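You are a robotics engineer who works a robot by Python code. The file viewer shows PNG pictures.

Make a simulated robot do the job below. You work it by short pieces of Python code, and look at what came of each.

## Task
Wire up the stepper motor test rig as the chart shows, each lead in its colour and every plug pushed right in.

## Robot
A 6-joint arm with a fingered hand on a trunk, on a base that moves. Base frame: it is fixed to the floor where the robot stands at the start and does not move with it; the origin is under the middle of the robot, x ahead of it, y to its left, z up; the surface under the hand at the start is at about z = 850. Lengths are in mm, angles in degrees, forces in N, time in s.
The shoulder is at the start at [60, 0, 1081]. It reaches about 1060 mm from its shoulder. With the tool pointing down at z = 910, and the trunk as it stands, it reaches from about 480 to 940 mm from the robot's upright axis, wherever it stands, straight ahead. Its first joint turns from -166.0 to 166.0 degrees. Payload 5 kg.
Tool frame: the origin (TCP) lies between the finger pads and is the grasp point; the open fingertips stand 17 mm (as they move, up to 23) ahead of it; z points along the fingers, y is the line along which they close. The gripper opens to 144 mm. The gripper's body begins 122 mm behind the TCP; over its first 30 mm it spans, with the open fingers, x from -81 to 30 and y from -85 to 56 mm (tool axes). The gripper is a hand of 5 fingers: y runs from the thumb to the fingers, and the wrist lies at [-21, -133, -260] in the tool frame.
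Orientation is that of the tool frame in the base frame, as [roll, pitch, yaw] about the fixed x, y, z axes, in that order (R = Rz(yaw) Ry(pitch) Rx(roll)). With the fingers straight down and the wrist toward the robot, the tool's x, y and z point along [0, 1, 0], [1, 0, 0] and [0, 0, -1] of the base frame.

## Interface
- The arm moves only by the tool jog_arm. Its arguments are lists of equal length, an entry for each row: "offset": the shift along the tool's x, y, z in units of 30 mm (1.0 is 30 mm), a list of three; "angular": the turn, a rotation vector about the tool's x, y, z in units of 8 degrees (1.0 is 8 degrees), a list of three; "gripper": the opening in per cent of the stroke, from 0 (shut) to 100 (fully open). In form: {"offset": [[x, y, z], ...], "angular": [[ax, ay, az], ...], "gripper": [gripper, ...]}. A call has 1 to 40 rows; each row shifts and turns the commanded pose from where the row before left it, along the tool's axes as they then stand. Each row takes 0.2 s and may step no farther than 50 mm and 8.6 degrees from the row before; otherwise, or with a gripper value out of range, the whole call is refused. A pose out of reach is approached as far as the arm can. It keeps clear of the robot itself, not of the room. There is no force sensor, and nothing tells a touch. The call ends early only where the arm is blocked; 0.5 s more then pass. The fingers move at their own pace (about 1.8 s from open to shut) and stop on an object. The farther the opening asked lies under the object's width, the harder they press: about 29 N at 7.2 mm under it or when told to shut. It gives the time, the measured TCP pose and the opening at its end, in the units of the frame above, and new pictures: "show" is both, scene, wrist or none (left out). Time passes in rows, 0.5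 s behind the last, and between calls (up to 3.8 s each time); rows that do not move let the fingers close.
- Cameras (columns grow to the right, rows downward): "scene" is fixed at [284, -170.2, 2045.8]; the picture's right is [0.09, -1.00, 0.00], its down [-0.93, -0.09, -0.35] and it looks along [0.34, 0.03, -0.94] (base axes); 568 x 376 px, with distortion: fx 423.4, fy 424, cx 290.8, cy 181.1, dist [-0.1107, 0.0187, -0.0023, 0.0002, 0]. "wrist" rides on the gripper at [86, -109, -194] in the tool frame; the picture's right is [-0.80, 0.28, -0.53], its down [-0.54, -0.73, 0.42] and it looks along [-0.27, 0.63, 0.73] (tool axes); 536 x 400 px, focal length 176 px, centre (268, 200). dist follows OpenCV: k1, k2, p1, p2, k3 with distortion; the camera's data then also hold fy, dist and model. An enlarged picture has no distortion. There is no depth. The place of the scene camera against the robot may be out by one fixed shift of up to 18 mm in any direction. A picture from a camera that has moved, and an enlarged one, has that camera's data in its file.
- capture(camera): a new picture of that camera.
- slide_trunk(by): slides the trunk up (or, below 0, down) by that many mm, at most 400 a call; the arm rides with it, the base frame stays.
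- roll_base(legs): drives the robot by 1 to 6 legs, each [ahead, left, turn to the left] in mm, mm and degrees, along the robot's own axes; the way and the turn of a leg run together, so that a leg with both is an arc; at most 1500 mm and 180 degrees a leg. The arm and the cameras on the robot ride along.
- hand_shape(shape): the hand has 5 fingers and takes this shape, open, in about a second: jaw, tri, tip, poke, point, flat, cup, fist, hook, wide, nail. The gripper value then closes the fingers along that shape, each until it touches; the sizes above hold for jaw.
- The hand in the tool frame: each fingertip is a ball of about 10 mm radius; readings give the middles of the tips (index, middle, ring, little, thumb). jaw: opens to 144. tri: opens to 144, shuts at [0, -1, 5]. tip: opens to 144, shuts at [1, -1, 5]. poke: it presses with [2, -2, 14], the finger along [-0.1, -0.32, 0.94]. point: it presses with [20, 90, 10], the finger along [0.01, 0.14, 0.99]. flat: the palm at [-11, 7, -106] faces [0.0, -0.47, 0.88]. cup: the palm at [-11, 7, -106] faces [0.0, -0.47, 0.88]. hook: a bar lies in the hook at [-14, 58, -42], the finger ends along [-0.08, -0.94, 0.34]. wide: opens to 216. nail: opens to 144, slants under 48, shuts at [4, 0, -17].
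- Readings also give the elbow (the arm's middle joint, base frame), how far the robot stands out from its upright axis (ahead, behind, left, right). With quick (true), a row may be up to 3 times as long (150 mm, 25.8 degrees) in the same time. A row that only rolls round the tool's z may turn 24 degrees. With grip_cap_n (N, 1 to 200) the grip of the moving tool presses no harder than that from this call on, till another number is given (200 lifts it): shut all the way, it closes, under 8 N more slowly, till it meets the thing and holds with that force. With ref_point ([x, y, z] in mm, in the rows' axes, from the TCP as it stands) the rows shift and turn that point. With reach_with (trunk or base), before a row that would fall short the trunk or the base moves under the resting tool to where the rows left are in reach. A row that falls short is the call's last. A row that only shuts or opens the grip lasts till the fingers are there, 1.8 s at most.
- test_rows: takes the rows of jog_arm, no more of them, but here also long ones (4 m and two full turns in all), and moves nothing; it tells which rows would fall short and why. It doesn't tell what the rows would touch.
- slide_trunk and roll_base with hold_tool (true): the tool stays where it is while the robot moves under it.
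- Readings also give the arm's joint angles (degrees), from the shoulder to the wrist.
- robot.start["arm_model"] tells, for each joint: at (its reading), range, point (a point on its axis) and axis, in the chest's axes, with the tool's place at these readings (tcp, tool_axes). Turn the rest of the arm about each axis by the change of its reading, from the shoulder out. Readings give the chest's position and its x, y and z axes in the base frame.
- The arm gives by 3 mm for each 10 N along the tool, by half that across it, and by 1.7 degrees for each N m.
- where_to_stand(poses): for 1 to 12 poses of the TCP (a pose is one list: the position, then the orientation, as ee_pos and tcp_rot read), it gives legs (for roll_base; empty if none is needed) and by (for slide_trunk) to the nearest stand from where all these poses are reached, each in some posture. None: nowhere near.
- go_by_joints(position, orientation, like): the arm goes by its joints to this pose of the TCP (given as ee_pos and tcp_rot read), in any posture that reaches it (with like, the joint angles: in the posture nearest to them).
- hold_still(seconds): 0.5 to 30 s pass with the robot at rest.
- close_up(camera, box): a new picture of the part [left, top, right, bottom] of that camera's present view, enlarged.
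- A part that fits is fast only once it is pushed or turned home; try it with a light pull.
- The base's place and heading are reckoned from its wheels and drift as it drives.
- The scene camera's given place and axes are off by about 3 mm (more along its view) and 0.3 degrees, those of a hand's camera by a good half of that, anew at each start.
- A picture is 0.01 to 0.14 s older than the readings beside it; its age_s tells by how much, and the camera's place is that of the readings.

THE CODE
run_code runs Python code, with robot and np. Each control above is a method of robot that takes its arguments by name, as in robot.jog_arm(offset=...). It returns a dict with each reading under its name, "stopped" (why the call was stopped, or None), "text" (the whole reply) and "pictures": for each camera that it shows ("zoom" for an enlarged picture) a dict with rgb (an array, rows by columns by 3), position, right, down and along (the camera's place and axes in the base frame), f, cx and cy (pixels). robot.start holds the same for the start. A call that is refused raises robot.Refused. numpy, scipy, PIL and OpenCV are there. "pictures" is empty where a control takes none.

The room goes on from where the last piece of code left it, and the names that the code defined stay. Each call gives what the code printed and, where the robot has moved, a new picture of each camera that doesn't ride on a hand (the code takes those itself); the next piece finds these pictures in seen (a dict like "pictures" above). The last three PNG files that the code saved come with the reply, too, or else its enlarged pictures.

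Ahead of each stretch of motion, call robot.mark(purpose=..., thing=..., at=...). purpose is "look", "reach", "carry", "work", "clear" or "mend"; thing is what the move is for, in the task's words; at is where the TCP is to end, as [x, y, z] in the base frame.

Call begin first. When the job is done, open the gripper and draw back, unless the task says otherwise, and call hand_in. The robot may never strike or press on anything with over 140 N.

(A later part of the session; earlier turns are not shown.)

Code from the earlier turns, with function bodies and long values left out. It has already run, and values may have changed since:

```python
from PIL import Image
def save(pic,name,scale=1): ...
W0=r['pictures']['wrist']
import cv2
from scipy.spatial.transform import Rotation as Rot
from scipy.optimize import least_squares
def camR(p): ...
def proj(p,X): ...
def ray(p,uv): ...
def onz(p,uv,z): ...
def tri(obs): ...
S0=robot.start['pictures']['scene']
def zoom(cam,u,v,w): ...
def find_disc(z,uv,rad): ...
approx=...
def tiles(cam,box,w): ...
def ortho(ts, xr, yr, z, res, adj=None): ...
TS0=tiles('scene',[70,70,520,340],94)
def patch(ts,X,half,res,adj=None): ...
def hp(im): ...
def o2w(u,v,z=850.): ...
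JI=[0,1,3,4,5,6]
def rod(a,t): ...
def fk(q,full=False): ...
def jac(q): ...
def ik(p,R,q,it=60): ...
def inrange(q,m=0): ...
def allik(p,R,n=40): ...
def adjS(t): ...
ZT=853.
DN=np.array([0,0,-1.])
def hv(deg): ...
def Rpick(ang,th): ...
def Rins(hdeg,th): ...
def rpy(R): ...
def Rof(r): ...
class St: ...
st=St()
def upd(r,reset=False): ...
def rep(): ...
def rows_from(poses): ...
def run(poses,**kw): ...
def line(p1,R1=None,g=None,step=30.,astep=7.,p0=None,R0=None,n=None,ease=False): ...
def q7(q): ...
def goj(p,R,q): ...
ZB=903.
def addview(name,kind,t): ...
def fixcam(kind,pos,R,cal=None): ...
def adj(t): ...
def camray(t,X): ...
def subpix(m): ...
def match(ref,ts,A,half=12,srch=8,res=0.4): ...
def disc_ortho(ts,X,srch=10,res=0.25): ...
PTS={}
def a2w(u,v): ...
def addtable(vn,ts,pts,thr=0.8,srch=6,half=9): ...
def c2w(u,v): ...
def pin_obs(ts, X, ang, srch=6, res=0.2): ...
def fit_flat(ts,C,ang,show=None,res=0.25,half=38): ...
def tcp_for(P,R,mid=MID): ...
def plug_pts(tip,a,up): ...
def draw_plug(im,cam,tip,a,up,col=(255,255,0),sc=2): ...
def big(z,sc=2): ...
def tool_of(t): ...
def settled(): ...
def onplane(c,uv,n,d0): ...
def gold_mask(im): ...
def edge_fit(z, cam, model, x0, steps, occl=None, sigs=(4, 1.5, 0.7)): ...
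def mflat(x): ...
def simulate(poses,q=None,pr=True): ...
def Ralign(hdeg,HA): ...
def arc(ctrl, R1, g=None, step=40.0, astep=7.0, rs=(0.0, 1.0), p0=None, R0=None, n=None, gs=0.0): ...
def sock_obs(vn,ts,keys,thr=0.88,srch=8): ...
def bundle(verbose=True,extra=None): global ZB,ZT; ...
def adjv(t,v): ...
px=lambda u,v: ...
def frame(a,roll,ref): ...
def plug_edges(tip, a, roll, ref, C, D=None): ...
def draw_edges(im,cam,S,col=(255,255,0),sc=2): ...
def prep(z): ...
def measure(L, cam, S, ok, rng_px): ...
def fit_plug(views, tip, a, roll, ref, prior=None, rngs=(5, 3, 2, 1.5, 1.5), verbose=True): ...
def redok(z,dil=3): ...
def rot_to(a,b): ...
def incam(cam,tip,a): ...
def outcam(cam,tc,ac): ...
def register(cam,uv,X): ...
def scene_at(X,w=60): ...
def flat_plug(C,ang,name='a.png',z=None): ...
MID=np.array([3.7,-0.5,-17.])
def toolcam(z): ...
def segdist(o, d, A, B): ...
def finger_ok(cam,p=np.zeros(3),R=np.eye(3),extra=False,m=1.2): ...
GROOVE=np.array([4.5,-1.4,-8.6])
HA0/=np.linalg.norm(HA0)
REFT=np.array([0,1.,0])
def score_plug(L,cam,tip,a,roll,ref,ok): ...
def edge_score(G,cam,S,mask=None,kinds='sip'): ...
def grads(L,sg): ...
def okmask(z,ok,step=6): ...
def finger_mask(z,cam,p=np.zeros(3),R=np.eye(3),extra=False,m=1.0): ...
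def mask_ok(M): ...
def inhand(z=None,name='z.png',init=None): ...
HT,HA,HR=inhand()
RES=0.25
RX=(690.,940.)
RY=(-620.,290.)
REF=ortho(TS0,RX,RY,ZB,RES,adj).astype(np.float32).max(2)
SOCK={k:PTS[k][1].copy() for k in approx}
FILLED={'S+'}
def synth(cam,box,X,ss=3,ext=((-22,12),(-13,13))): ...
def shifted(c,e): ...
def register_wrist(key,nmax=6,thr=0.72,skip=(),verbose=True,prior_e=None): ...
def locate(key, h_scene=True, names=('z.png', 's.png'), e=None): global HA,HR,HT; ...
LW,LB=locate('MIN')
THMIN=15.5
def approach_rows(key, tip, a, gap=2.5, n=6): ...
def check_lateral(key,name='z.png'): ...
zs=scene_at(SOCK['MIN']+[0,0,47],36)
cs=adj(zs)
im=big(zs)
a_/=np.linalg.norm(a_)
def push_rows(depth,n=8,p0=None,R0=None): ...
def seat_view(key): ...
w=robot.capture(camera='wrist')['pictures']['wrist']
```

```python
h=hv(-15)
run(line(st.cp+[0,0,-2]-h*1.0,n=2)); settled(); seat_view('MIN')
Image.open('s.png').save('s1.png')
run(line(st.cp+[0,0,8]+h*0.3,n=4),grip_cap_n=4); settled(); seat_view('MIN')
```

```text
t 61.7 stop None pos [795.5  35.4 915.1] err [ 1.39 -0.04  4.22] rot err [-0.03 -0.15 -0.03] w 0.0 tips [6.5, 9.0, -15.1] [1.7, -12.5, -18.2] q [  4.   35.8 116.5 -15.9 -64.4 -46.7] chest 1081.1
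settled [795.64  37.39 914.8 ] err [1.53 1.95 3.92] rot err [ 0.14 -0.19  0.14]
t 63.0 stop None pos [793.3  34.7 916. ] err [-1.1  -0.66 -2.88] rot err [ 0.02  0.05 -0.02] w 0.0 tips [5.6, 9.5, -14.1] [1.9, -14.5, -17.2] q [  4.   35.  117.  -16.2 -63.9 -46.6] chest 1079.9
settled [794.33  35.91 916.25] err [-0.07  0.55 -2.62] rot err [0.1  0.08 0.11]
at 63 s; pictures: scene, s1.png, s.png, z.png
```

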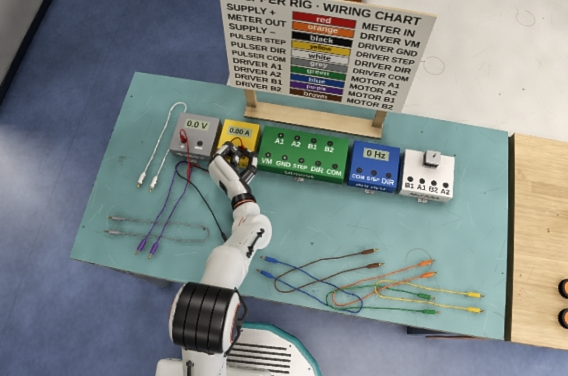

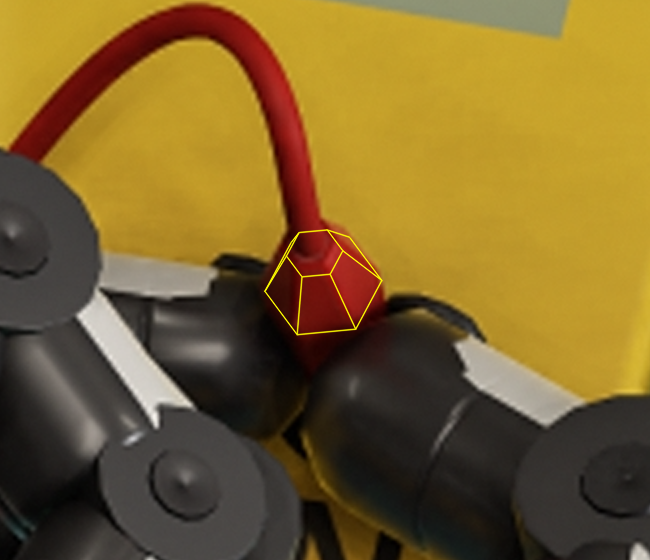

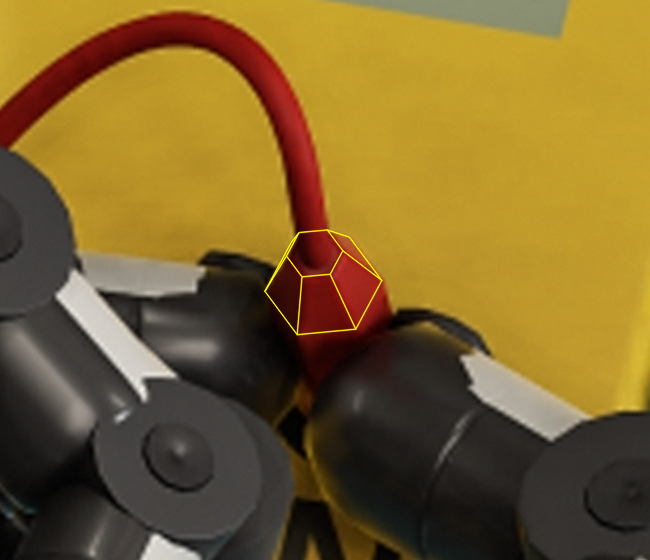

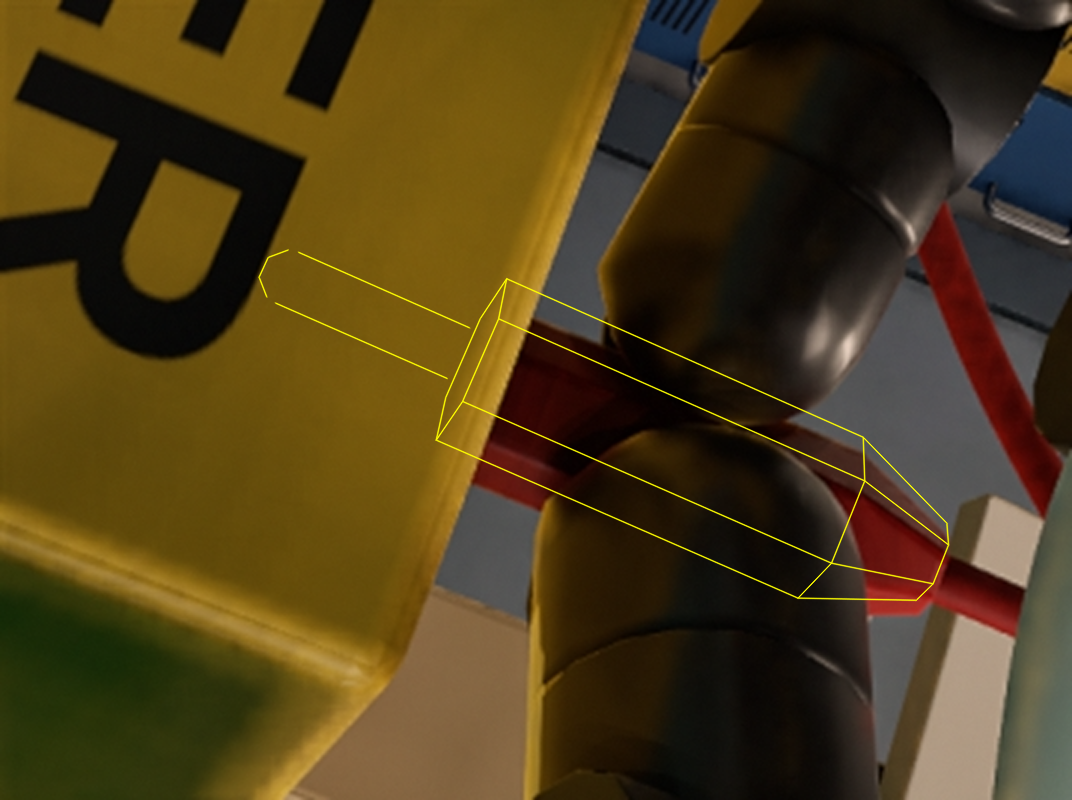

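```python
FILLED.add('MIN')
cz=adj(dict(S0,f=1015.5,cx=198.1,cy=473.1)); cz.pop('dist'); cz.pop('fy'); cW=adj(W0)
for nm,a_,b_ in (('BL',(55,245),(387,128)),('BR',(466,309),(597,318)),('TR',(558,66),(766,158)),('bar R',(417,362),(548,347))):
    print(nm,tri([(cz['position'],ray(cz,a_)),(cW['position'],ray(cW,px(*b_)))]))
Image.fromarray(ortho(TS0,(680,980),(-640,320),ZB,0.7,adj)).save('a.png')
for k,v in SOCK.items(): print(k,v)
```

```text
BL (array([952.08,  85.6 , 983.54]), [np.float64(0.7059322066010827), np.float64(0.7059322066010328)])
BR (array([ 915.14, -408.26,  976.27]), [np.float64(4.939899546732358), np.float64(4.939899546732295)])
TR (array([ 973.97, -413.47, 1313.23]), [np.float64(0.0011081088625577102), np.float64(0.0011081088626337526)])
bar R (array([ 905.58, -377.26,  846.04]), [np.float64(3.5807066560161873), np.float64(3.580706656016049)])
S+ [802.13 221.3  901.09]
S- [797.77 171.64 901.09]
MOUT [790.27  87.02 901.1 ]
MIN [785.92  37.34 901.1 ]
VM [779.41 -37.23 901.1 ]
GND [775.03 -86.95 901.1 ]
STEP [ 770.62 -136.61  901.1 ]
DIR [ 766.18 -186.36  901.1 ]
COM [ 761.79 -236.07  901.1 ]
A1 [846.79 -68.24 901.1 ]
A2 [ 842.43 -117.88  901.1 ]
B1 [ 838.09 -167.58  901.1 ]
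B2 [ 833.59 -217.33  901.09]
PCOM [ 755.52 -307.31  901.1 ]
PSTEP [ 751.79 -350.35  901.1 ]
PDIR [ 748.02 -393.56  901.1 ]
mB1 [ 742.51 -457.51  901.1 ]
mA1 [ 739.48 -492.45  901.1 ]
mB2 [ 736.49 -527.17  901.1 ]
mA2 [ 733.4  -561.93  901.1 ]
at 63 s; pictures: a.png
```

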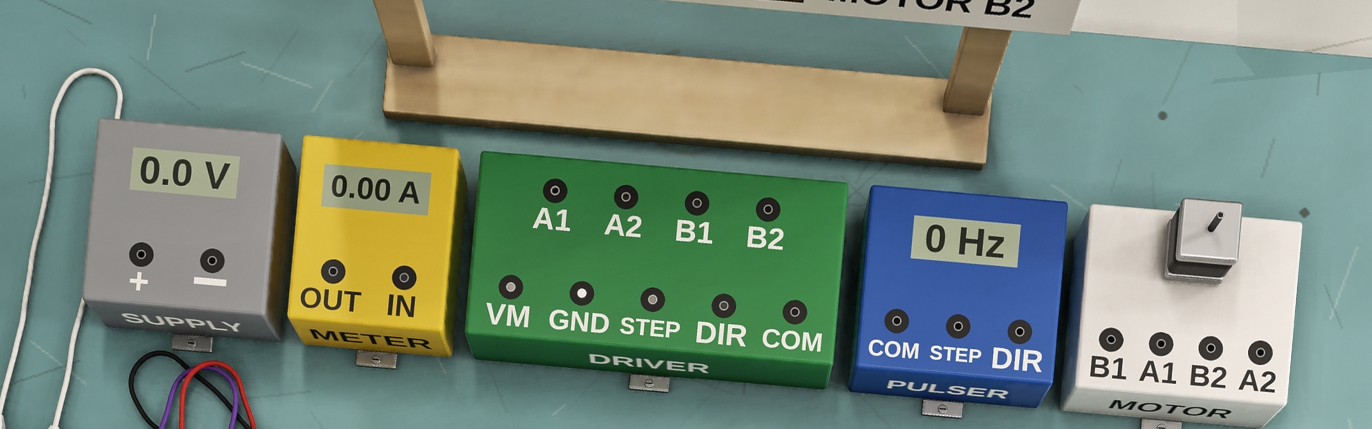

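```python
SPH=np.array([(3.6,-14,-17.5,11),(4,-37,-20,11.5),(6,-40,-40,11),(8,-43,-58,14),(10,-48,-90,19),(8,-55,-125,22),
(5,10,-15,9.5),(6,33,-24,10),(8,41,-38,10),(10,48,-52,11),(12,46,-74,11),(14,44,-95,14),
(-14,5,-46,11),(-15,33,-55,11),(-38,3,-58,11),(-40,28,-58,11),(-58,-12,-78,10),(-64,12,-64,11),
(-65,15,-115,18),(-25,20,-115,25),(-60,-35,-150,22),(-21,-45,-160,38),(-21,-90,-205,42),(-21,-133,-260,45),(88,-113,-202,19),(50,-112,-215,12)],float)
UO=SOCK['VM'][:2]; UU=hv(-5.05)[:2]; VV=hv(84.95)[:2]
def boxd(Q,lo,hi):
    d=np.maximum(np.array(lo)-Q,Q-np.array(hi)); return np.linalg.norm(np.maximum(d,0),axis=1)+np.minimum(d.max(1),0)
def clearance(p,R,g=0.,q=None,skip=(),detail=False):
    S=SPH.copy(); w=max(0,g*1.44-3)/2; S[:3,1]-=w; S[3,1]-=w/2; S[6:9,1]+=w; S[9,1]+=w/2
    P=p+S[:,:3]@R.T; r=S[:,3]
    if q is not None:
        pts=fk(q,True)[2]+st.ch; ex=np.array([pts[2]+(pts[4]-pts[2])*t for t in (0,.3,.6,.8,1)]); P=np.vstack([P,ex]); r=np.r_[r,np.full(5,50.)]
    Q=np.c_[(P[:,:2]-UO)@UU,(P[:,:2]-UO)@VV,P[:,2]]
    D={'bench':P[:,2]-ZT,'boxes':boxd(Q,(-36,-550,800),(93,297,ZB)),'stepper':boxd(Q,(38,-505,800),(86,-457,ZB+62)),
       'chart':np.minimum(boxd(Q,(113,-340,800),(300,110,875)),np.maximum.reduce([(150+np.maximum(Q[:,2]-900,0)*0.17-Q[:,0]),Q[:,1]-140,-362-Q[:,1],Q[:,2]-1330]))}
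    for k in FILLED:
        if k not in skip:
            X=SOCK[k]; D[k]=np.hypot(np.maximum(np.linalg.norm(P[:,:2]-X[:2],axis=1)-6,0),np.maximum(P[:,2]-ZB-36,0))
    out={k:((v-r).min(),int((v-r).argmin())) for k,v in D.items()}
    if detail: return {k:(round(v[0],1),v[1]) for k,v in out.items() if v[0]<25}
    k=min(out,key=lambda k:out[k][0]); return out[k][0],k,out[k][1]
def simulate(poses,q=None,pr=True,skip=()):
    q=st.q.copy() if q is None else np.array(q,float); out=[]
    for p,R,g in poses:
        qn,ok=ik(p-st.ch,R,q); sv=np.linalg.svd(jac(qn)[2],compute_uv=False)[-1]; c=clearance(p,R,min(g,20),qn,skip)
        out.append((qn,ok and inrange(qn,2),np.abs(qn-q).max(),sv,c)); q=qn
        if pr: print(np.round(p),np.round(qn),out[-1][1],round(out[-1][2],1),round(sv),round(c[0]),c[1:])
    return out
def summary(o): return dict(ok=all(x[1] for x in o),n=len(o),maxstep=round(max(x[2] for x in o),1),travel=round(sum(x[2] for x in o)),sv=round(min(x[3] for x in o)),clr=[(round(x[4][0]),x[4][1]) for x in o][::2],q=np.round(o[-1][0]))
def jarc(ctrl,q1,g=None,p0=None,q0=None,R0=None,R1=None,step=40.,jstep=9.,astep=7.,rs=(0.,1.),gs=0.):
    # the TCP follows a Bezier path while the hand turns as the joints would on their direct way
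    from math import comb
    p0=st.cp if p0 is None else p0; R0=st.cR if R0 is None else R0; g=st.g if g is None else g
    q0=ik(p0-st.ch,R0,st.q if q0 is None else q0)[0]
    C=np.array([p0]+[np.array(c,float) for c in ctrl]); N=120; t=np.linspace(0,1,N); m=len(C)-1
    P=sum(comb(m,i)*(t**i*(1-t)**(m-i))[:,None]*C[i] for i in range(m+1)); L=np.r_[0,np.cumsum(np.linalg.norm(np.diff(P,axis=0),axis=1))]
    u=np.clip((L/L[-1]-rs[0])/(rs[1]-rs[0]),0,1); u=0.5*u+0.5*u*u*(3-2*u)
    Rs=[fk(q0+(q1-q0)*x)[1] for x in u]; Rs[0]=R0
    if R1 is not None:
        rv=Rot.from_matrix(R1@Rs[-1].T).as_rotvec(); Rs=[Rot.from_rotvec(rv*x).as_matrix()@R for R,x in zip(Rs,u)]
    RR=Rot.from_matrix(np.array(Rs)); dA=np.degrees((RR[1:]*RR[:-1].inv()).magnitude())
    cost=np.r_[0,np.cumsum(np.maximum.reduce([np.diff(L)/step,dA/astep,np.diff(u)*np.abs(q1-q0).max()/jstep]))]
    n=int(np.ceil(cost[-1]))+3; v=np.minimum(1,np.minimum((np.arange(n)+1)/2.6,(n-np.arange(n))/3.2)); s=np.minimum(np.cumsum(v)/v.sum()*cost[-1],cost[-1])
    from scipy.spatial.transform import Slerp
    Ro=Slerp(cost,RR)(s).as_matrix()
    return [(np.array([np.interp(si,cost,P[:,i]) for i in range(3)]),R,g if k>=gs*n else st.g) for k,(si,R) in enumerate(zip(s,Ro))]
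HT0=np.array([34.5,-1.2,-1.2]); HA1=np.array([np.cos(np.radians(15.5)),0,np.sin(np.radians(15.5))])
def ins_opts(key,hs,dz=24):
    for h_ in hs:
        R=Ralign(h_,HA1); p=SOCK[key]+[0,0,dz]-R@HT0
        print(key,h_,[np.round(q).astype(int).tolist() for q in allik(p-st.ch,R,14)],clearance(SOCK[key]+[0,0,-17]-R@HT0,R,12,detail=True))
def pick_opts(x,y,a,th=20):
    R=Rpick(a,th); p=tcp_for([x,y,ZT+10],R,MID); print('pick',[np.round(q).astype(int).tolist() for q in allik(p-st.ch,R,16)])
print(st.q); pick_opts(436,-66,68)
ins_opts('mA2',(-25,-40,-55,-70,-85)); ins_opts('A2',(-30,-5,15))
```

```text
[  4.   35.  117.  -16.2 -63.9 -46.6]
pick []
mA2 -25 [[55, 62, 57, -69, -77, 5], [55, 62, 57, 68, 77, 141]] {'bench': (np.float64(16.0), 24), 'boxes': (np.float64(5.6), 6)}
mA2 -40 [[52, 52, 75, 90, 59, 135], [51, 52, 75, -58, -59, -13]] {'bench': (np.float64(16.0), 24), 'boxes': (np.float64(5.6), 6), 'stepper': (np.float64(15.7), 7)}
mA2 -55 [[46, 47, 84, -38, -45, -33], [46, 47, 84, 119, 45, 123]] {'bench': (np.float64(16.0), 24), 'boxes': (np.float64(5.6), 6), 'stepper': (np.float64(5.2), 7)}
mA2 -70 [[40, 46, 87, -5, -36, -60], [40, 46, 87, 156, 36, 101]] {'bench': (np.float64(16.0), 24), 'boxes': (np.float64(5.6), 6), 'stepper': (np.float64(-5.0), 8)}
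mA2 -85 [[33, 48, 84, 36, -36, -91], [33, 48, 84, -163, 37, 70]] {'bench': (np.float64(16.0), 24), 'boxes': (np.float64(5.6), 6), 'stepper': (np.float64(-17.9), 9)}
A2 -30 [[13, 36, 106, 136, 50, 105], [13, 36, 106, -18, -50, -49]] {'bench': (np.float64(16.1), 24), 'boxes': (np.float64(5.6), 6)}
A2 -5 [[23, 43, 93, 88, 68, 124], [23, 43, 93, -55, -68, -19]] {'bench': (np.float64(16.1), 24), 'boxes': (np.float64(5.6), 6)}
A2 15 [[27, 54, 72, -68, -90, 2], [27, 54, 72, 59, 90, 129]] {'bench': (np.float64(16.1), 24), 'boxes': (np.float64(5.6), 6)}
at 63 s; pictures: none, as the robot has not moved
```

```python
PL={'blueL':(436,-66,68),'blueU':(477,-75,80),'black1':(556,32,-140),'purple':(477,265,165),'grey1':(553,393,90),'grey2':(511,393,90),'white1':(686,345,168),'brown2':(488,-364,-76),'orange1':(510,-520,-70),'green2':(372,-525,-90),'yellow2':(386,-651,-92)}
for dz in (100,-100,-160,-220):
    print('trunk',dz)
    for k,(x,y,a) in PL.items():
        R=Rpick(a,20); p=tcp_for([x,y,ZT+10],R,MID); print('  ',k,[np.round(q).astype(int).tolist() for q in allik(p-st.ch-[0,0,dz],R,12)])
```

```text
trunk 100
   blueL []
   blueU [[31, 27, 142, -45, -40, 55], [31, 27, 142, 114, 40, -146]]
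   black1 [[0, 60, 71, -130, -106, 84], [0, 60, 71, -17, 106, -163]]
   purple [[-13, 41, 110, -102, -56, 87], [-13, 41, 110, 49, 56, -122]]
   grey1 [[-39, 38, 117, 37, -20, 16]]
   grey2 [[-42, 35, 123, 40, -24, 19]]
   white1 [[-15, 73, 46, -112, -79, 125], [-15, 73, 46, 24, 79, -99]]
   brown2 [[23, 49, 93, -62, 78, 153], [23, 49, 93, 163, -78, 17]]
   orange1 [[35, 59, 73, 156, -77, 0]]
   green2 [[43, 53, 85, -64, 79, 147], [43, 53, 85, 161, -79, 11]]
   yellow2 [[50, 70, 51, -68, 92, 127]]
trunk -100
   blueL []
   blueU [[31, -9, 142, 55, 36, -76], [31, -9, 142, -106, -36, 123]]
   black1 [[0, 43, 71, -115, -131, 103]]
   purple [[-13, 19, 110, 30, 71, -104], [-13, 19, 110, -111, -71, 115]]
   grey1 [[-39, 13, 117, -49, 15, 82], [-39, 13, 117, 139, -15, -90]]
   grey2 [[-42, 9, 123, 130, -17, -78], [-42, 9, 123, -58, 17, 94]]
   white1 [[-15, 57, 46, -110, -93, 142], [-15, 57, 46, 14, 93, -93]]
   brown2 [[23, 30, 93, -66, 99, 132]]
   orange1 [[35, 42, 73, -70, 94, 117]]
   green2 [[43, 35, 85, -68, 98, 127]]
   yellow2 [[50, 55, 51, -74, 109, 109]]
trunk -160
   blueL []
   blueU [[31, -15, 138, 40, 43, -62], [31, -15, 138, -118, -43, 141]]
   black1 [[0, 40, 67, -106, -143, 113]]
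   purple [[-13, 14, 106, 24, 78, -100], [-13, 14, 106, -112, -78, 124]]
   grey1 [[-39, 8, 114, 157, -23, -105], [-39, 8, 114, -34, 23, 63]]
   grey2 [[-42, 4, 119, -41, 24, 72], [-42, 4, 119, 151, -24, -96]]
   white1 [[-15, 56, 40, 11, 101, -92], [-15, 56, 40, -107, -101, 150]]
   brown2 [[23, 26, 90, -69, 106, 125]]
   orange1 [[35, 39, 69, -72, 100, 110]]
   green2 [[43, 31, 82, -71, 105, 119]]
   yellow2 [[50, 53, 46, -78, 117, 101]]
trunk -220
   blueL [[29, -33, 142, -135, -45, 172], [29, -33, 142, 21, 45, -32]]
   blueU [[31, -20, 133, 29, 51, -53], [31, -20, 133, -124, -51, 154]]
   black1 [[0, 39, 61, -90, -161, 131], [0, 39, 61, -53, 161, 168]]
   purple [[-13, 10, 102, -111, -85, 133], [-13, 10, 102, 20, 85, -96]]
   grey1 [[-39, 5, 109, -29, 32, 52]]
   grey2 [[-42, 0, 115, 163, -32, -104], [-42, 0, 115, -34, 33, 59]]
   white1 [[-15, 58, 28, 5, 111, -90], [-15, 58, 28, -103, -111, 162]]
   brown2 [[23, 23, 85, -74, 115, 116]]
   orange1 [[35, 37, 64, -75, 108, 102]]
   green2 [[43, 29, 77, -75, 113, 111]]
   yellow2 [[50, 53, 37, -85, 127, 89]]
at 63 s; pictures: none, as the robot has not moved
```

```python
def release_rows(hdeg,g=11.,back=95,up=70,Rend=None):
    h=hv(hdeg); p0=st.cp+[0,0,-2.5]
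    ps=[(p0,st.cR,g),(p0,st.cR,g)]
    R1=Rend if Rend is not None else Rot.from_rotvec(np.cross(h,DN)*np.radians(15)).as_matrix()@st.cR
    ps+=arc([p0-h*30+[0,0,8],p0-h*55+[0,0,up*0.6],p0-h*back+[0,0,up]],R1,g=g,p0=p0,rs=(0.25,1),step=30)
    return ps
ps=release_rows(-15,back=110,up=90); print(summary(simulate(ps,pr=False,skip=('MIN',))))
robot.mark(purpose='clear',thing='red plug in METER IN',at=ps[-1][0].tolist())
run(ps); settled()
def seated_view(key,name='z.png'):
    w=robot.capture(camera='wrist')['pictures']['wrist']; z=zoom('wrist',*proj(adj(w),SOCK[key]+[0,0,12]),60); save(z,name,2); return z
z=seated_view('MIN')
robot.mark(purpose='reach',thing='orange lead, first plug',at=[510,-520,860])
p_before=st.cp.copy()
r=robot.roll_base(legs=[[0,-140,0]]); print(r['text'])
```

```text
{'ok': True, 'n': 10, 'maxstep': np.float64(7.5), 'travel': 37, 'sv': 45, 'clr': [(4, 'boxes'), (7, 'boxes'), (36, 'boxes'), (81, 'boxes'), (116, 'boxes')], 'q': array([  2.,   6., 131., -42., -38., -24.])}
t 65.5 stop None pos [ 687.9   64.1 1006.8] err [-0.25  0.27  0.42] rot err [ 0.13  0.16 -0.14] w 16.0 tips [3.5, 18.7, -15.4] [2.8, -20.0, -17.6] q [  1.8   6.  131.  -42.7 -38.2 -23.3] chest 1080.1
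settled [ 687.92   63.69 1007.75] err [-0.23 -0.15  1.37] rot err [0.15 0.16 0.02]
time_s: 66.9
ee_pos: [686.7, -77.3, 1008.6]
tcp_rot: [176.8, 59.4, 161.7]
gripper_width: 16.0
shape: nail
fingertips: [[4.4, 18.3, -15.3], [-13.7, -5.0, -67.8], [-35.5, -9.2, -79.3], [-51.8, -11.8, -88.0], [2.8, -20.0, -17.6]]
joint angles: [1.8, 6.0, 0.0, 131.0, -42.8, -38.3, -23.2]
elbow: [133.1, -144.8, 1427.5]
trunk travel left (down, up): [-490.0, 100.0]
robot x, y, heading: [0.1, -140.4, -0.3]
stands out: [697.0, 319.0, 319.0, 319.0]
chest position: [0.7, -141.4, 1081.5]
chest axes: [[1.0, 0.0006, -0.0008], [-0.0006, 1.0, -0.001], [0.0008, 0.001, 1.0]]
at 67 s; pictures: scene, z.png
```

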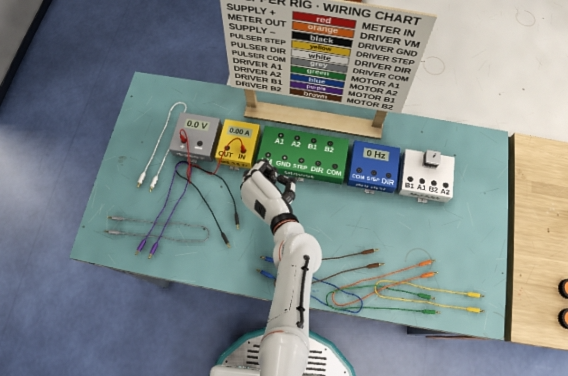

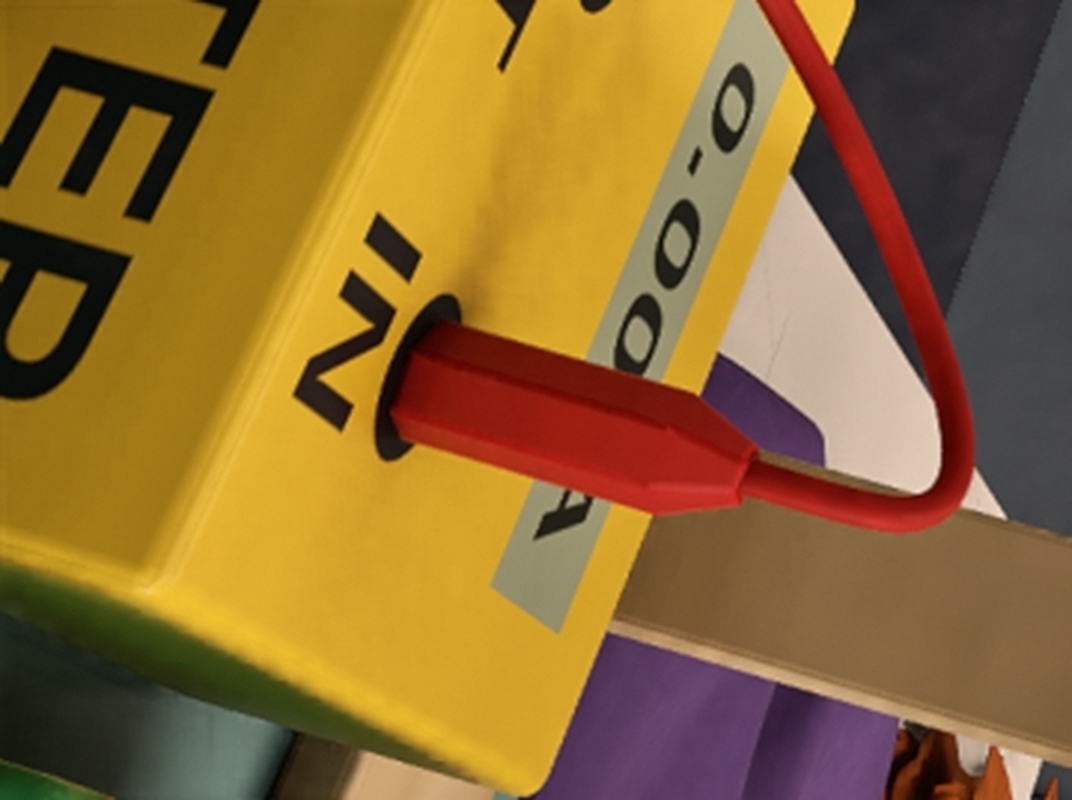

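```python
upd(r)
ODO=dict(R=np.eye(3),t=np.zeros(3))
def adj(t):
    kind='scene' if t['position'][2]>1900 else 'wrist'
    pos,R=fixcam(kind,np.array(t['position'],float),camR(t))
    if kind=='wrist': pos=ODO['R']@pos+ODO['t']; R=R@ODO['R'].T
    t=dict(t); t['position']=pos; t['right'],t['down'],t['along']=R; return t
def register_wrist(key,nmax=6,thr=0.75,skip=(),verbose=True,sp=1.1,sr_=0.12,sr0=22):
    w=robot.capture(camera='wrist')['pictures']['wrist']; c0=adj(w); zs_=[]
    for k in sorted(SOCK,key=lambda k:np.linalg.norm(SOCK[k]-SOCK[key])):
        if k in FILLED or k in skip: continue
        X=SOCK[k]; uv=proj(c0,X)
        if (X-c0['position'])@c0['along']>40 and 15<uv[0]<520 and 12<uv[1]<388 and len(zs_)<nmax: zs_.append((k,zoom('wrist',*uv,70)))
    e=np.zeros(6)
    for it in range(2):
        ob=[]
        for k,z in zs_:
            c=shifted(adj(z),e); X=SOCK[k]; Q=proj(c,X+np.array([[-22,-13,0],[-22,13,0],[12,-13,0],[12,13,0]])); sr=sr0 if it==0 else 12
            H,W=z['rgb'].shape[:2]; u0,v0=np.maximum(np.floor(Q.min(0)).astype(int),sr); u1,v1=np.minimum(np.ceil(Q.max(0)).astype(int),[W-sr,H-sr])
            if u1-u0<8 or v1-v0<8: continue
            T,M=synth(c,(u0,v0,u1-u0,v1-v0),X); I=z['rgb'].astype(np.float32).max(2)[v0-sr:v1+sr,u0-sr:u1+sr]
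            m=cv2.matchTemplate(I,T,cv2.TM_CCOEFF_NORMED,mask=M); m[~np.isfinite(m)]=0; mx,x,y=subpix(m)
            ob.append((k,z,proj(c,X)+[x-sr,y-sr],mx))
        good=[o for o in ob if o[3]>thr]
        def res(e):
            r=[(proj(shifted(adj(z),e),SOCK[k])-uv)*np.linalg.norm(SOCK[k]-c0['position'])/z['f']/0.12 for k,z,uv,mx in good]
            return np.concatenate(r+[e[:3]/sp,e[3:]/sr_])
        s=least_squares(res,e,loss='soft_l1'); e=s.x
    if verbose: print('register',[(o[0],round(o[3],2)) for o in ob],'e',e,'sd',np.sqrt(np.diag(np.linalg.inv(s.jac.T@s.jac)))[:3],'max res',round(np.abs(np.r_[s.fun[:-6],0]).max()*0.12,2))
    return e,len(good)
e,ng=register_wrist('GND',nmax=12,sp=np.array([6,6,1.2]),sr_=np.array([.12,.12,.6]),sr0=40)
print(adj(robot.capture(camera='wrist')['pictures']['wrist'])['position'])
def overview(name='o.png',box=(90,110,510,335),w=142,xr=(340,930),yr=(-730,450),res=0.9,z=None):
    ts=tiles('scene',list(box),w); Image.fromarray(ortho(ts,xr,yr,ZT+3 if z is None else z,res,adj)).save(name); return ts
_=overview()
```

```text
register [('GND', 0.87), ('STEP', 0.95), ('VM', 0.94), ('A1', 0.97), ('A2', 0.98), ('DIR', 0.98), ('B1', 0.98), ('B2', 0.98), ('COM', 0.97), ('MOUT', 0.99), ('S-', 0.98)] e [ 1.41  0.05  0.49 -0.14 -0.04 -0.25] sd [0.18 0.3  0.33] max res 0.1
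[ 457.72 -124.87 1029.14]
at 67 s; pictures: o.png
```

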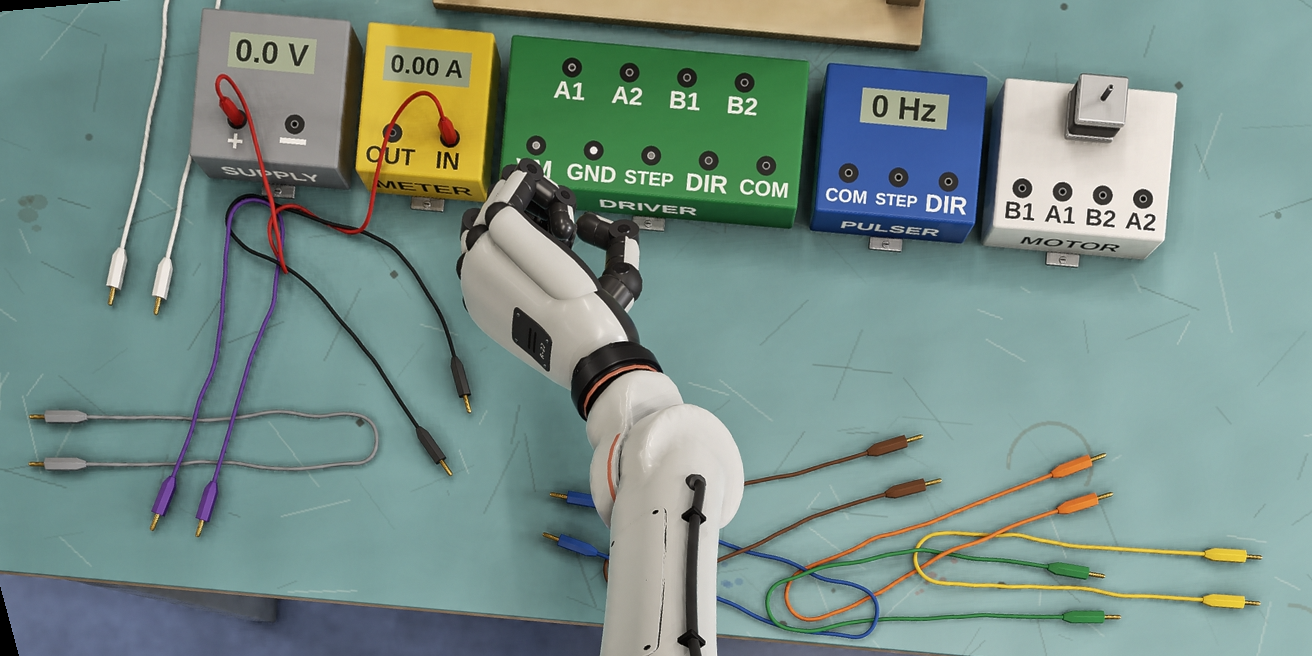

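```python
def set_odo(dyaw,about,shift):
    Rz=Rot.from_rotvec([0,0,np.radians(dyaw)]).as_matrix(); about=np.array(about,float)
    ODO['R']=Rz@ODO['R']; ODO['t']=Rz@(ODO['t']-about)+about+np.array(shift,float)
set_odo(0.18,[458,-125,0],[1.1,0,0])
def upd(r,reset=False):
    st.r=r; st.p=ODO['R']@np.array(r['ee_pos'],float)+ODO['t']; st.R=ODO['R']@Rof(r); st.q=np.array(r['joint angles'])[JI]; st.ch=ODO['R']@np.array(r['chest position'])+ODO['t']
    if reset or r.get('stopped'): st.cp=st.p.copy(); st.cR=st.R.copy()
def settled():
    t=robot.capture(camera='wrist')['pictures']['wrist']; p,R=tool_of(t); st.p,st.R=ODO['R']@p+ODO['t'],ODO['R']@R
    print('settled',st.p,'err',st.p-st.cp,'rot err',np.degrees(Rot.from_matrix(st.R@st.cR.T).as_rotvec())); return t
def goj(p,R,q):
    po=ODO['R'].T@(np.array(p,float)-ODO['t']); Ro=ODO['R'].T@R
    r=robot.go_by_joints(position=[float(v) for v in po],orientation=[float(v) for v in rpy(Ro)],like=q7(q))
    st.cp=np.array(p,float); st.cR=R.copy(); upd(r); rep(); return r
upd(r,True)
ftip,fang,froll=flat_plug((509,-510),-68)
TH=18.; GD=34.
Rp=Rpick(fang,TH); G=ftip-GD*hv(fang); G[2]=ZT+11
Ph=tcp_for(G+[0,0,55],Rp,MID)
print(st.q,[np.round(q) for q in allik(Ph-st.ch,Rp,20)])
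ins_opts('MOUT',(-30,-20,-10))
```

```text
tip [ 521.08 -544.28  856.45] ang -69.3 roll 58.1
[  1.8   6.  131.  -42.8 -38.3 -23.2] [array([ 23.,  34.,  92., -65.,  91., 132.])]
MOUT -30 [[-27, 35, 108, 41, -50, -84]] {'bench': (np.float64(16.1), 24), 'boxes': (np.float64(5.6), 6), 'MIN': (np.float64(13.6), 1)}
MOUT -20 [[-22, 33, 111, 18, -49, -71]] {'bench': (np.float64(16.1), 24), 'boxes': (np.float64(5.6), 6), 'MIN': (np.float64(6.0), 1)}
MOUT -10 [[-16, 33, 112, -4, -50, -57], [-16, 33, 112, 150, 50, 96]] {'bench': (np.float64(16.1), 24), 'boxes': (np.float64(5.6), 6), 'MIN': (np.float64(-1.7), 1)}
at 67 s; pictures: a.png
```

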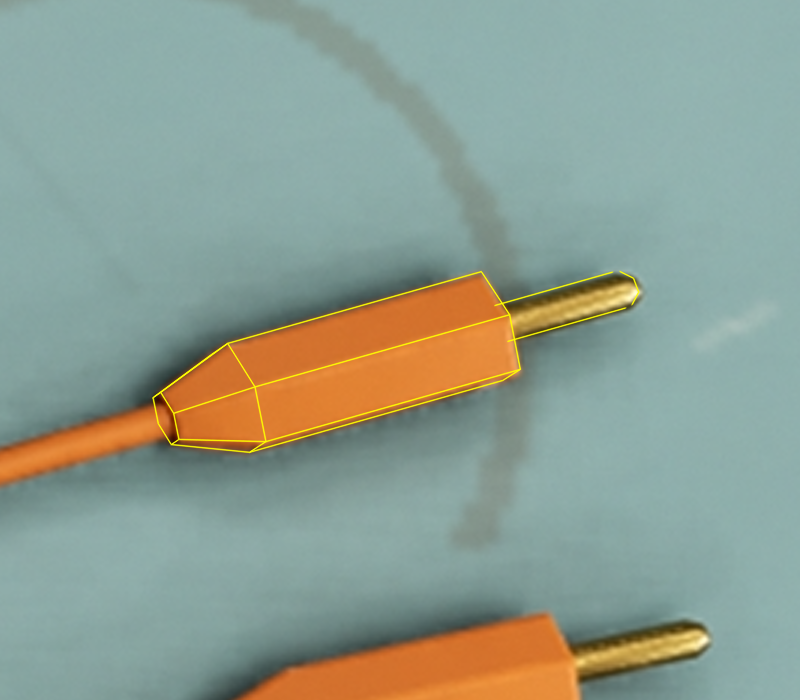

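```python
for th in (18,22,26):
  for dz in (0,-80,60):
    R=Rpick(fang,th); out=[]
    for up in (0,60):
        q,ok=ik(tcp_for(G+[0,0,up],R,MID)-st.ch-[0,0,dz],R,[23,35,92,160,-85,10]); out.append(np.round(q))
    print(th,dz,out)
for nm,(x,y,a) in {'greenU':(413,-512,-100),'greenL':(371,-525,-90),'brown':(488,-364,-76),'yellow':(386,-651,-92)}.items():
    R=Rpick(a,22); print(nm,np.round(ik(tcp_for([x,y,ZT+11],R,MID)-st.ch,R,[23,35,92,160,-85,10])[0]),np.round(ik(tcp_for([x,y,ZT+11],R,MID)-st.ch,R,[23,35,92,-65,85,130])[0]))
ins_opts('A1',(-5,15,40)); ins_opts('mA1',(-10,10,)); ins_opts('mA2',(5,12,))
```

```text
18 0 [array([ 23.,  39.,  93., 166., -85.,   7.]), array([ 23.,  34.,  92., 169., -91.,   6.])]
18 -80 [array([ 23.,  32.,  92., 171., -94.,   5.]), array([  23.,   28.,   89.,  174., -101.,    4.])]
18 60 [array([ 23.,  45.,  92., 162., -80.,   9.]), array([ 23.,  39.,  93., 166., -85.,   7.])]
22 0 [array([ 22.,  38.,  95., 162., -83.,  12.]), array([ 22.,  33.,  95., 165., -89.,  10.])]
22 -80 [array([ 22.,  31.,  94., 167., -91.,   9.]), array([ 22.,  27.,  92., 171., -98.,   8.])]
22 60 [array([ 22.,  45.,  95., 158., -78.,  14.]), array([ 22.,  38.,  95., 162., -83.,  12.])]
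26 0 [array([ 21.,  38.,  98., 158., -81.,  17.]), array([ 21.,  32.,  97., 162., -87.,  14.])]
26 -80 [array([ 21.,  30.,  97., 163., -89.,  14.]), array([ 21.,  26.,  94., 167., -96.,  11.])]
26 60 [array([ 21.,  45.,  97., 155., -76.,  20.]), array([ 21.,  38.,  98., 158., -81.,  17.])]
greenU [ 29.  39.  95. 180. -96.  31.] [ 29.  39.  95. -58.  96. 153.]
greenL [ 31.  32. 107. 168. -84.  22.] [ 31.  32. 107. -61.  84. 154.]
brown [  8.  34. 104. 175. -90.  29.] [  8.  34. 104. -58.  90. 156.]
yellow [ 41.  43.  87. 167. -89.  14.] [ 41.  43.  87. -65.  89. 142.]
A1 -5 [[4, 38, 102, -37, -56, -34], [4, 38, 102, 113, 56, 116]] {'bench': (np.float64(16.1), 24), 'boxes': (np.float64(5.6), 6)}
A1 15 [[11, 45, 88, 79, 74, 126], [11, 45, 88, -60, -74, -13]] {'bench': (np.float64(16.1), 24), 'boxes': (np.float64(5.6), 6)}
A1 40 [[14, 63, 55, -69, -104, 14], [14, 63, 55, 45, 104, 129]] {'bench': (np.float64(16.1), 24), 'boxes': (np.float64(-33.9), 24)}
mA1 -10 [[46, 46, 86, -65, -83, -8], [46, 46, 86, 68, 83, 124]] {'bench': (np.float64(16.0), 24), 'boxes': (np.float64(5.6), 6)}
mA1 10 [[48, 61, 60, -69, -108, 13], [48, 61, 60, 42, 108, 124]] {'bench': (np.float64(16.0), 24), 'boxes': (np.float64(5.6), 6), 'stepper': (np.float64(24.7), 1)}
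mA2 5 [[52, 66, 49, -69, -108, 18], [52, 66, 49, 42, 108, 129]] {'bench': (np.float64(16.0), 24), 'boxes': (np.float64(5.6), 6)}
mA2 12 [[52, 78, 28, -64, -121, 33], [52, 78, 28, 33, 121, 130]] {'bench': (np.float64(16.0), 24), 'boxes': (np.float64(5.6), 6)}
at 67 s; pictures: none, as the robot has not moved
```

```python
def jcheck(q1,q0=None):
    q0=st.q if q0 is None else q0; out=[]
    for t in np.linspace(0,1,13):
        q=q0+(q1-q0)*t; p,R=fk(q); c=clearance(p+st.ch,R,16,q); out.append((np.round(p+st.ch).astype(int).tolist(),round(c[0]),c[1]))
    return out
Ph=tcp_for(G+[0,0,110],Rp,MID); q1,ok=ik(Ph-st.ch,Rp,[23,34,92,-65,91,132]); print(q1,ok)
for x in jcheck(q1): print(x)
```

```text
[ 23.23  29.89  90.45 -66.59  97.11 125.7 ] True
([688, -79, 1010], 119, 'boxes')
([692, -128, 982], 91, 'boxes')
([689, -175, 959], 70, 'boxes')
([682, -219, 943], 55, 'boxes')
([671, -259, 931], 46, 'boxes')
([659, -297, 924], 40, 'boxes')
([646, -333, 920], 41, 'boxes')
([631, -368, 920], 54, 'boxes')
([615, -403, 922], 75, 'bench')
([595, -436, 926], 80, 'bench')
([571, -467, 934], 88, 'bench')
([542, -494, 943], 98, 'bench')
([509, -514, 955], 110, 'bench')
at 67 s; pictures: none, as the robot has not moved
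```

```python
robot.mark(purpose='reach',thing='orange lead, first plug',at=tcp_for(G,Rp,MID).tolist())
goj(Ph,Rp,q1)
run(line(tcp_for(G+[0,0,16],Rp,MID),Rp,g=14.,n=6,ease=True)); settled()
def pick_view(name='z.png'):
    z=zoom('wrist',262,232,100); c=adj(z); im=big(z); draw_edges(im,c,plug_edges(ftip,hv(fang),0,-DN,c['position'])); Image.fromarray(im).save(name); return z
z=pick_view()
```

```text
t 72.0 stop None pos [ 508.92 -514.55  954.5 ] err [-0.27 -0.26 -0.34] rot err [-0.13  0.05  0.13] w 16.0 tips [4.4, 18.3, -15.3] [2.8, -20.0, -17.6] q [ 23.3  29.7  90.5 -66.8  97.3 125.7] chest 1081.0
t 73.6 stop None pos [ 508.72 -514.85  860.2 ] err [-0.47 -0.56 -0.64] rot err [-0.16  0.14  0.09] w 18.8 tips [4.5, 20.8, -15.6] [3.0, -22.3, -17.8] q [ 23.2  37.3  93.2 -64.   86.9 136.5] chest 1081.0
settled [ 508.13 -514.15  861.7 ] err [-1.07  0.14  0.85] rot err [-0.33  0.4   0.03]
at 74 s; pictures: scene, z.png
```

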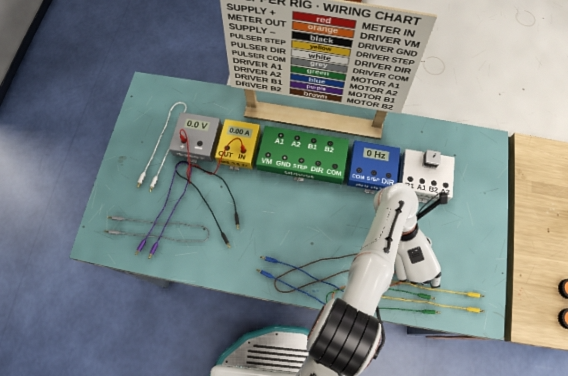

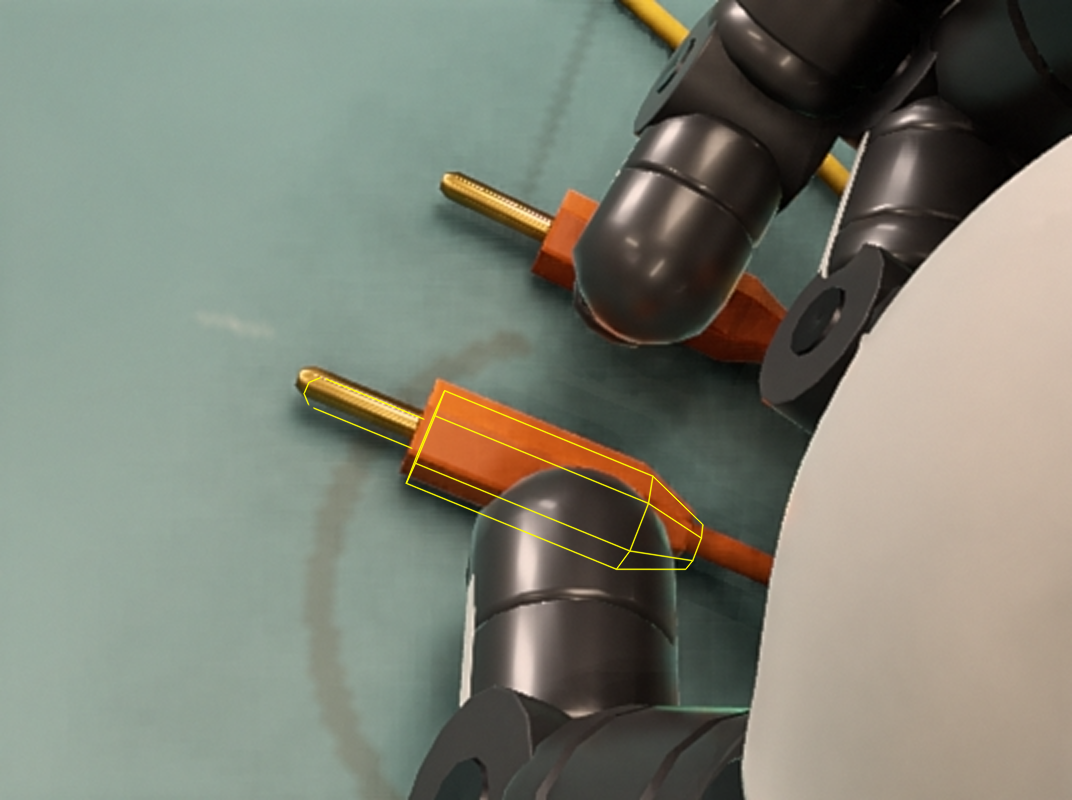

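```python
def grasp(dxy=(0,0),down=-1.0,lift=22,nclose=5,n=4):
    p=tcp_for(G+[dxy[0],dxy[1],down],Rp,MID)
    ps=line(p,Rp,n=n,ease=True)+[(p,Rp,0.)]*nclose
    run(ps,grip_cap_n=5)
    save(zoom('wrist',262,232,100),'z1.png',2)
def lift(thing,at,dz=24):
    robot.mark(purpose='carry',thing=thing,at=[float(v) for v in at])
    run(line(st.cp+[0,0,dz],n=3))
grasp()
lift('orange lead, first plug',SOCK['MOUT']+[0,0,30])
HT,HA,HR=inhand()
```

```text
t 76.4 stop None pos [ 509.72 -513.34  850.2 ] err [0.52 0.94 6.36] rot err [-0.3   0.5   0.07] w 6.4 tips [5.1, 12.5, -17.4] [2.7, -13.6, -18.1] q [ 23.1  38.8  92.9 -64.1  86.2 137.6] chest 1081.0
t 77.5 stop None pos [ 510.33 -515.54  868.7 ] err [ 1.13 -1.26  0.86] rot err [-0.03  0.09  0.03] w 3.9 tips [4.6, 12.0, -15.1] [2.7, -13.6, -18.1] q [ 23.3  36.8  92.8 -64.1  87.6 135.5] chest 1081.0
in hand: score 2843 tip [35.11 -1.38  0.79] a [0.958, -0.001, 0.287] theta 16.7 roll 51.8 grip at 32.0
at 78 s; pictures: scene, z1.png, z.png
```

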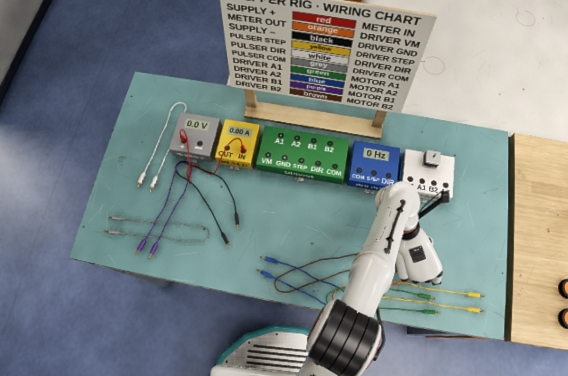

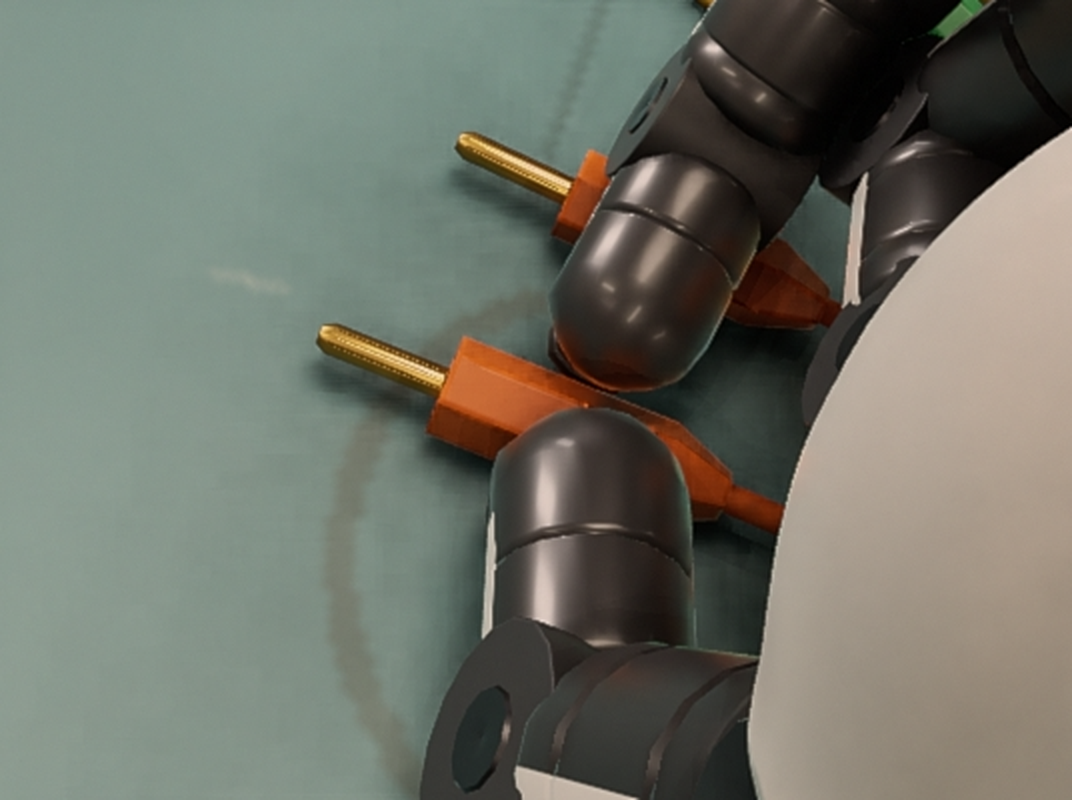

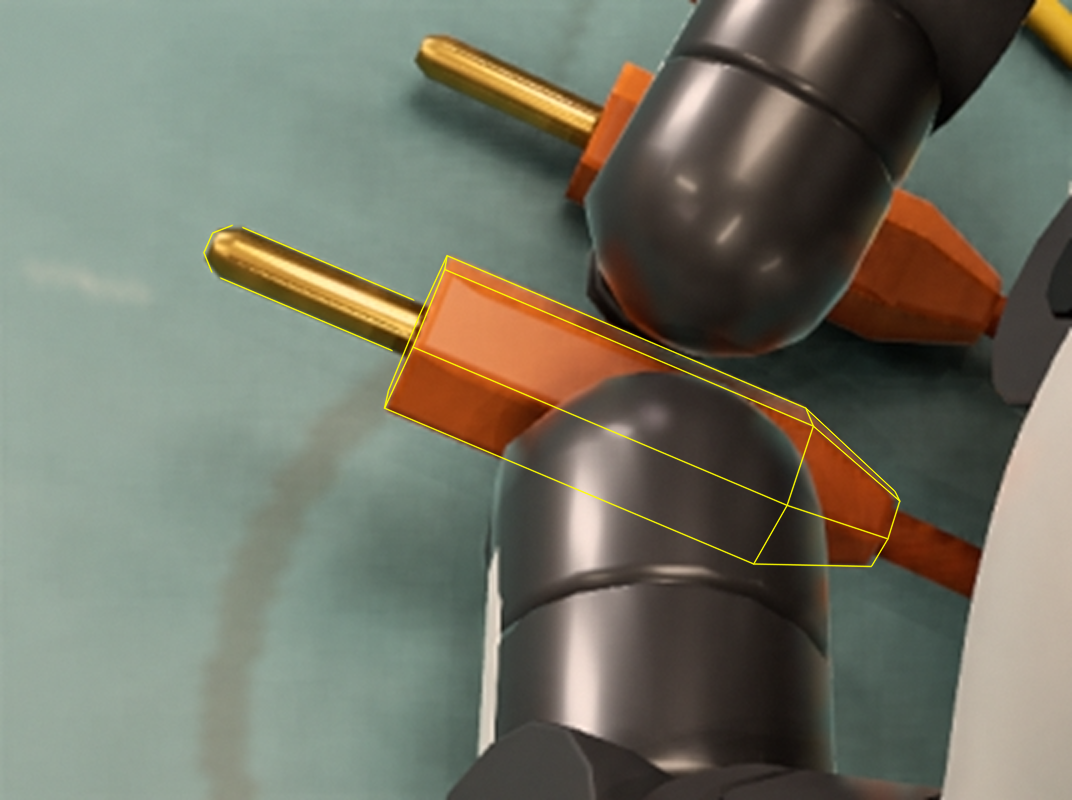

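```python
run(line(st.cp+[10,6,10],n=4),grip_cap_n=14)
HT,HA,HR=inhand()
```

```text
t 78.6 stop None pos [ 520.3  -507.61  877.  ] err [ 1.1   0.67 -0.84] rot err [-0.25  0.11  0.19] w 4.0 tips [4.6, 12.0, -15.1] [2.7, -13.6, -18.1] q [ 22.3  36.9  91.1 -64.3  89.9 134.2] chest 1081.0
in hand: score 2721 tip [34.31 -1.82  1.59] a [0.956, -0.012, 0.294] theta 17.1 roll 51.9 grip at 31.5
at 79 s; pictures: scene, z.png
```

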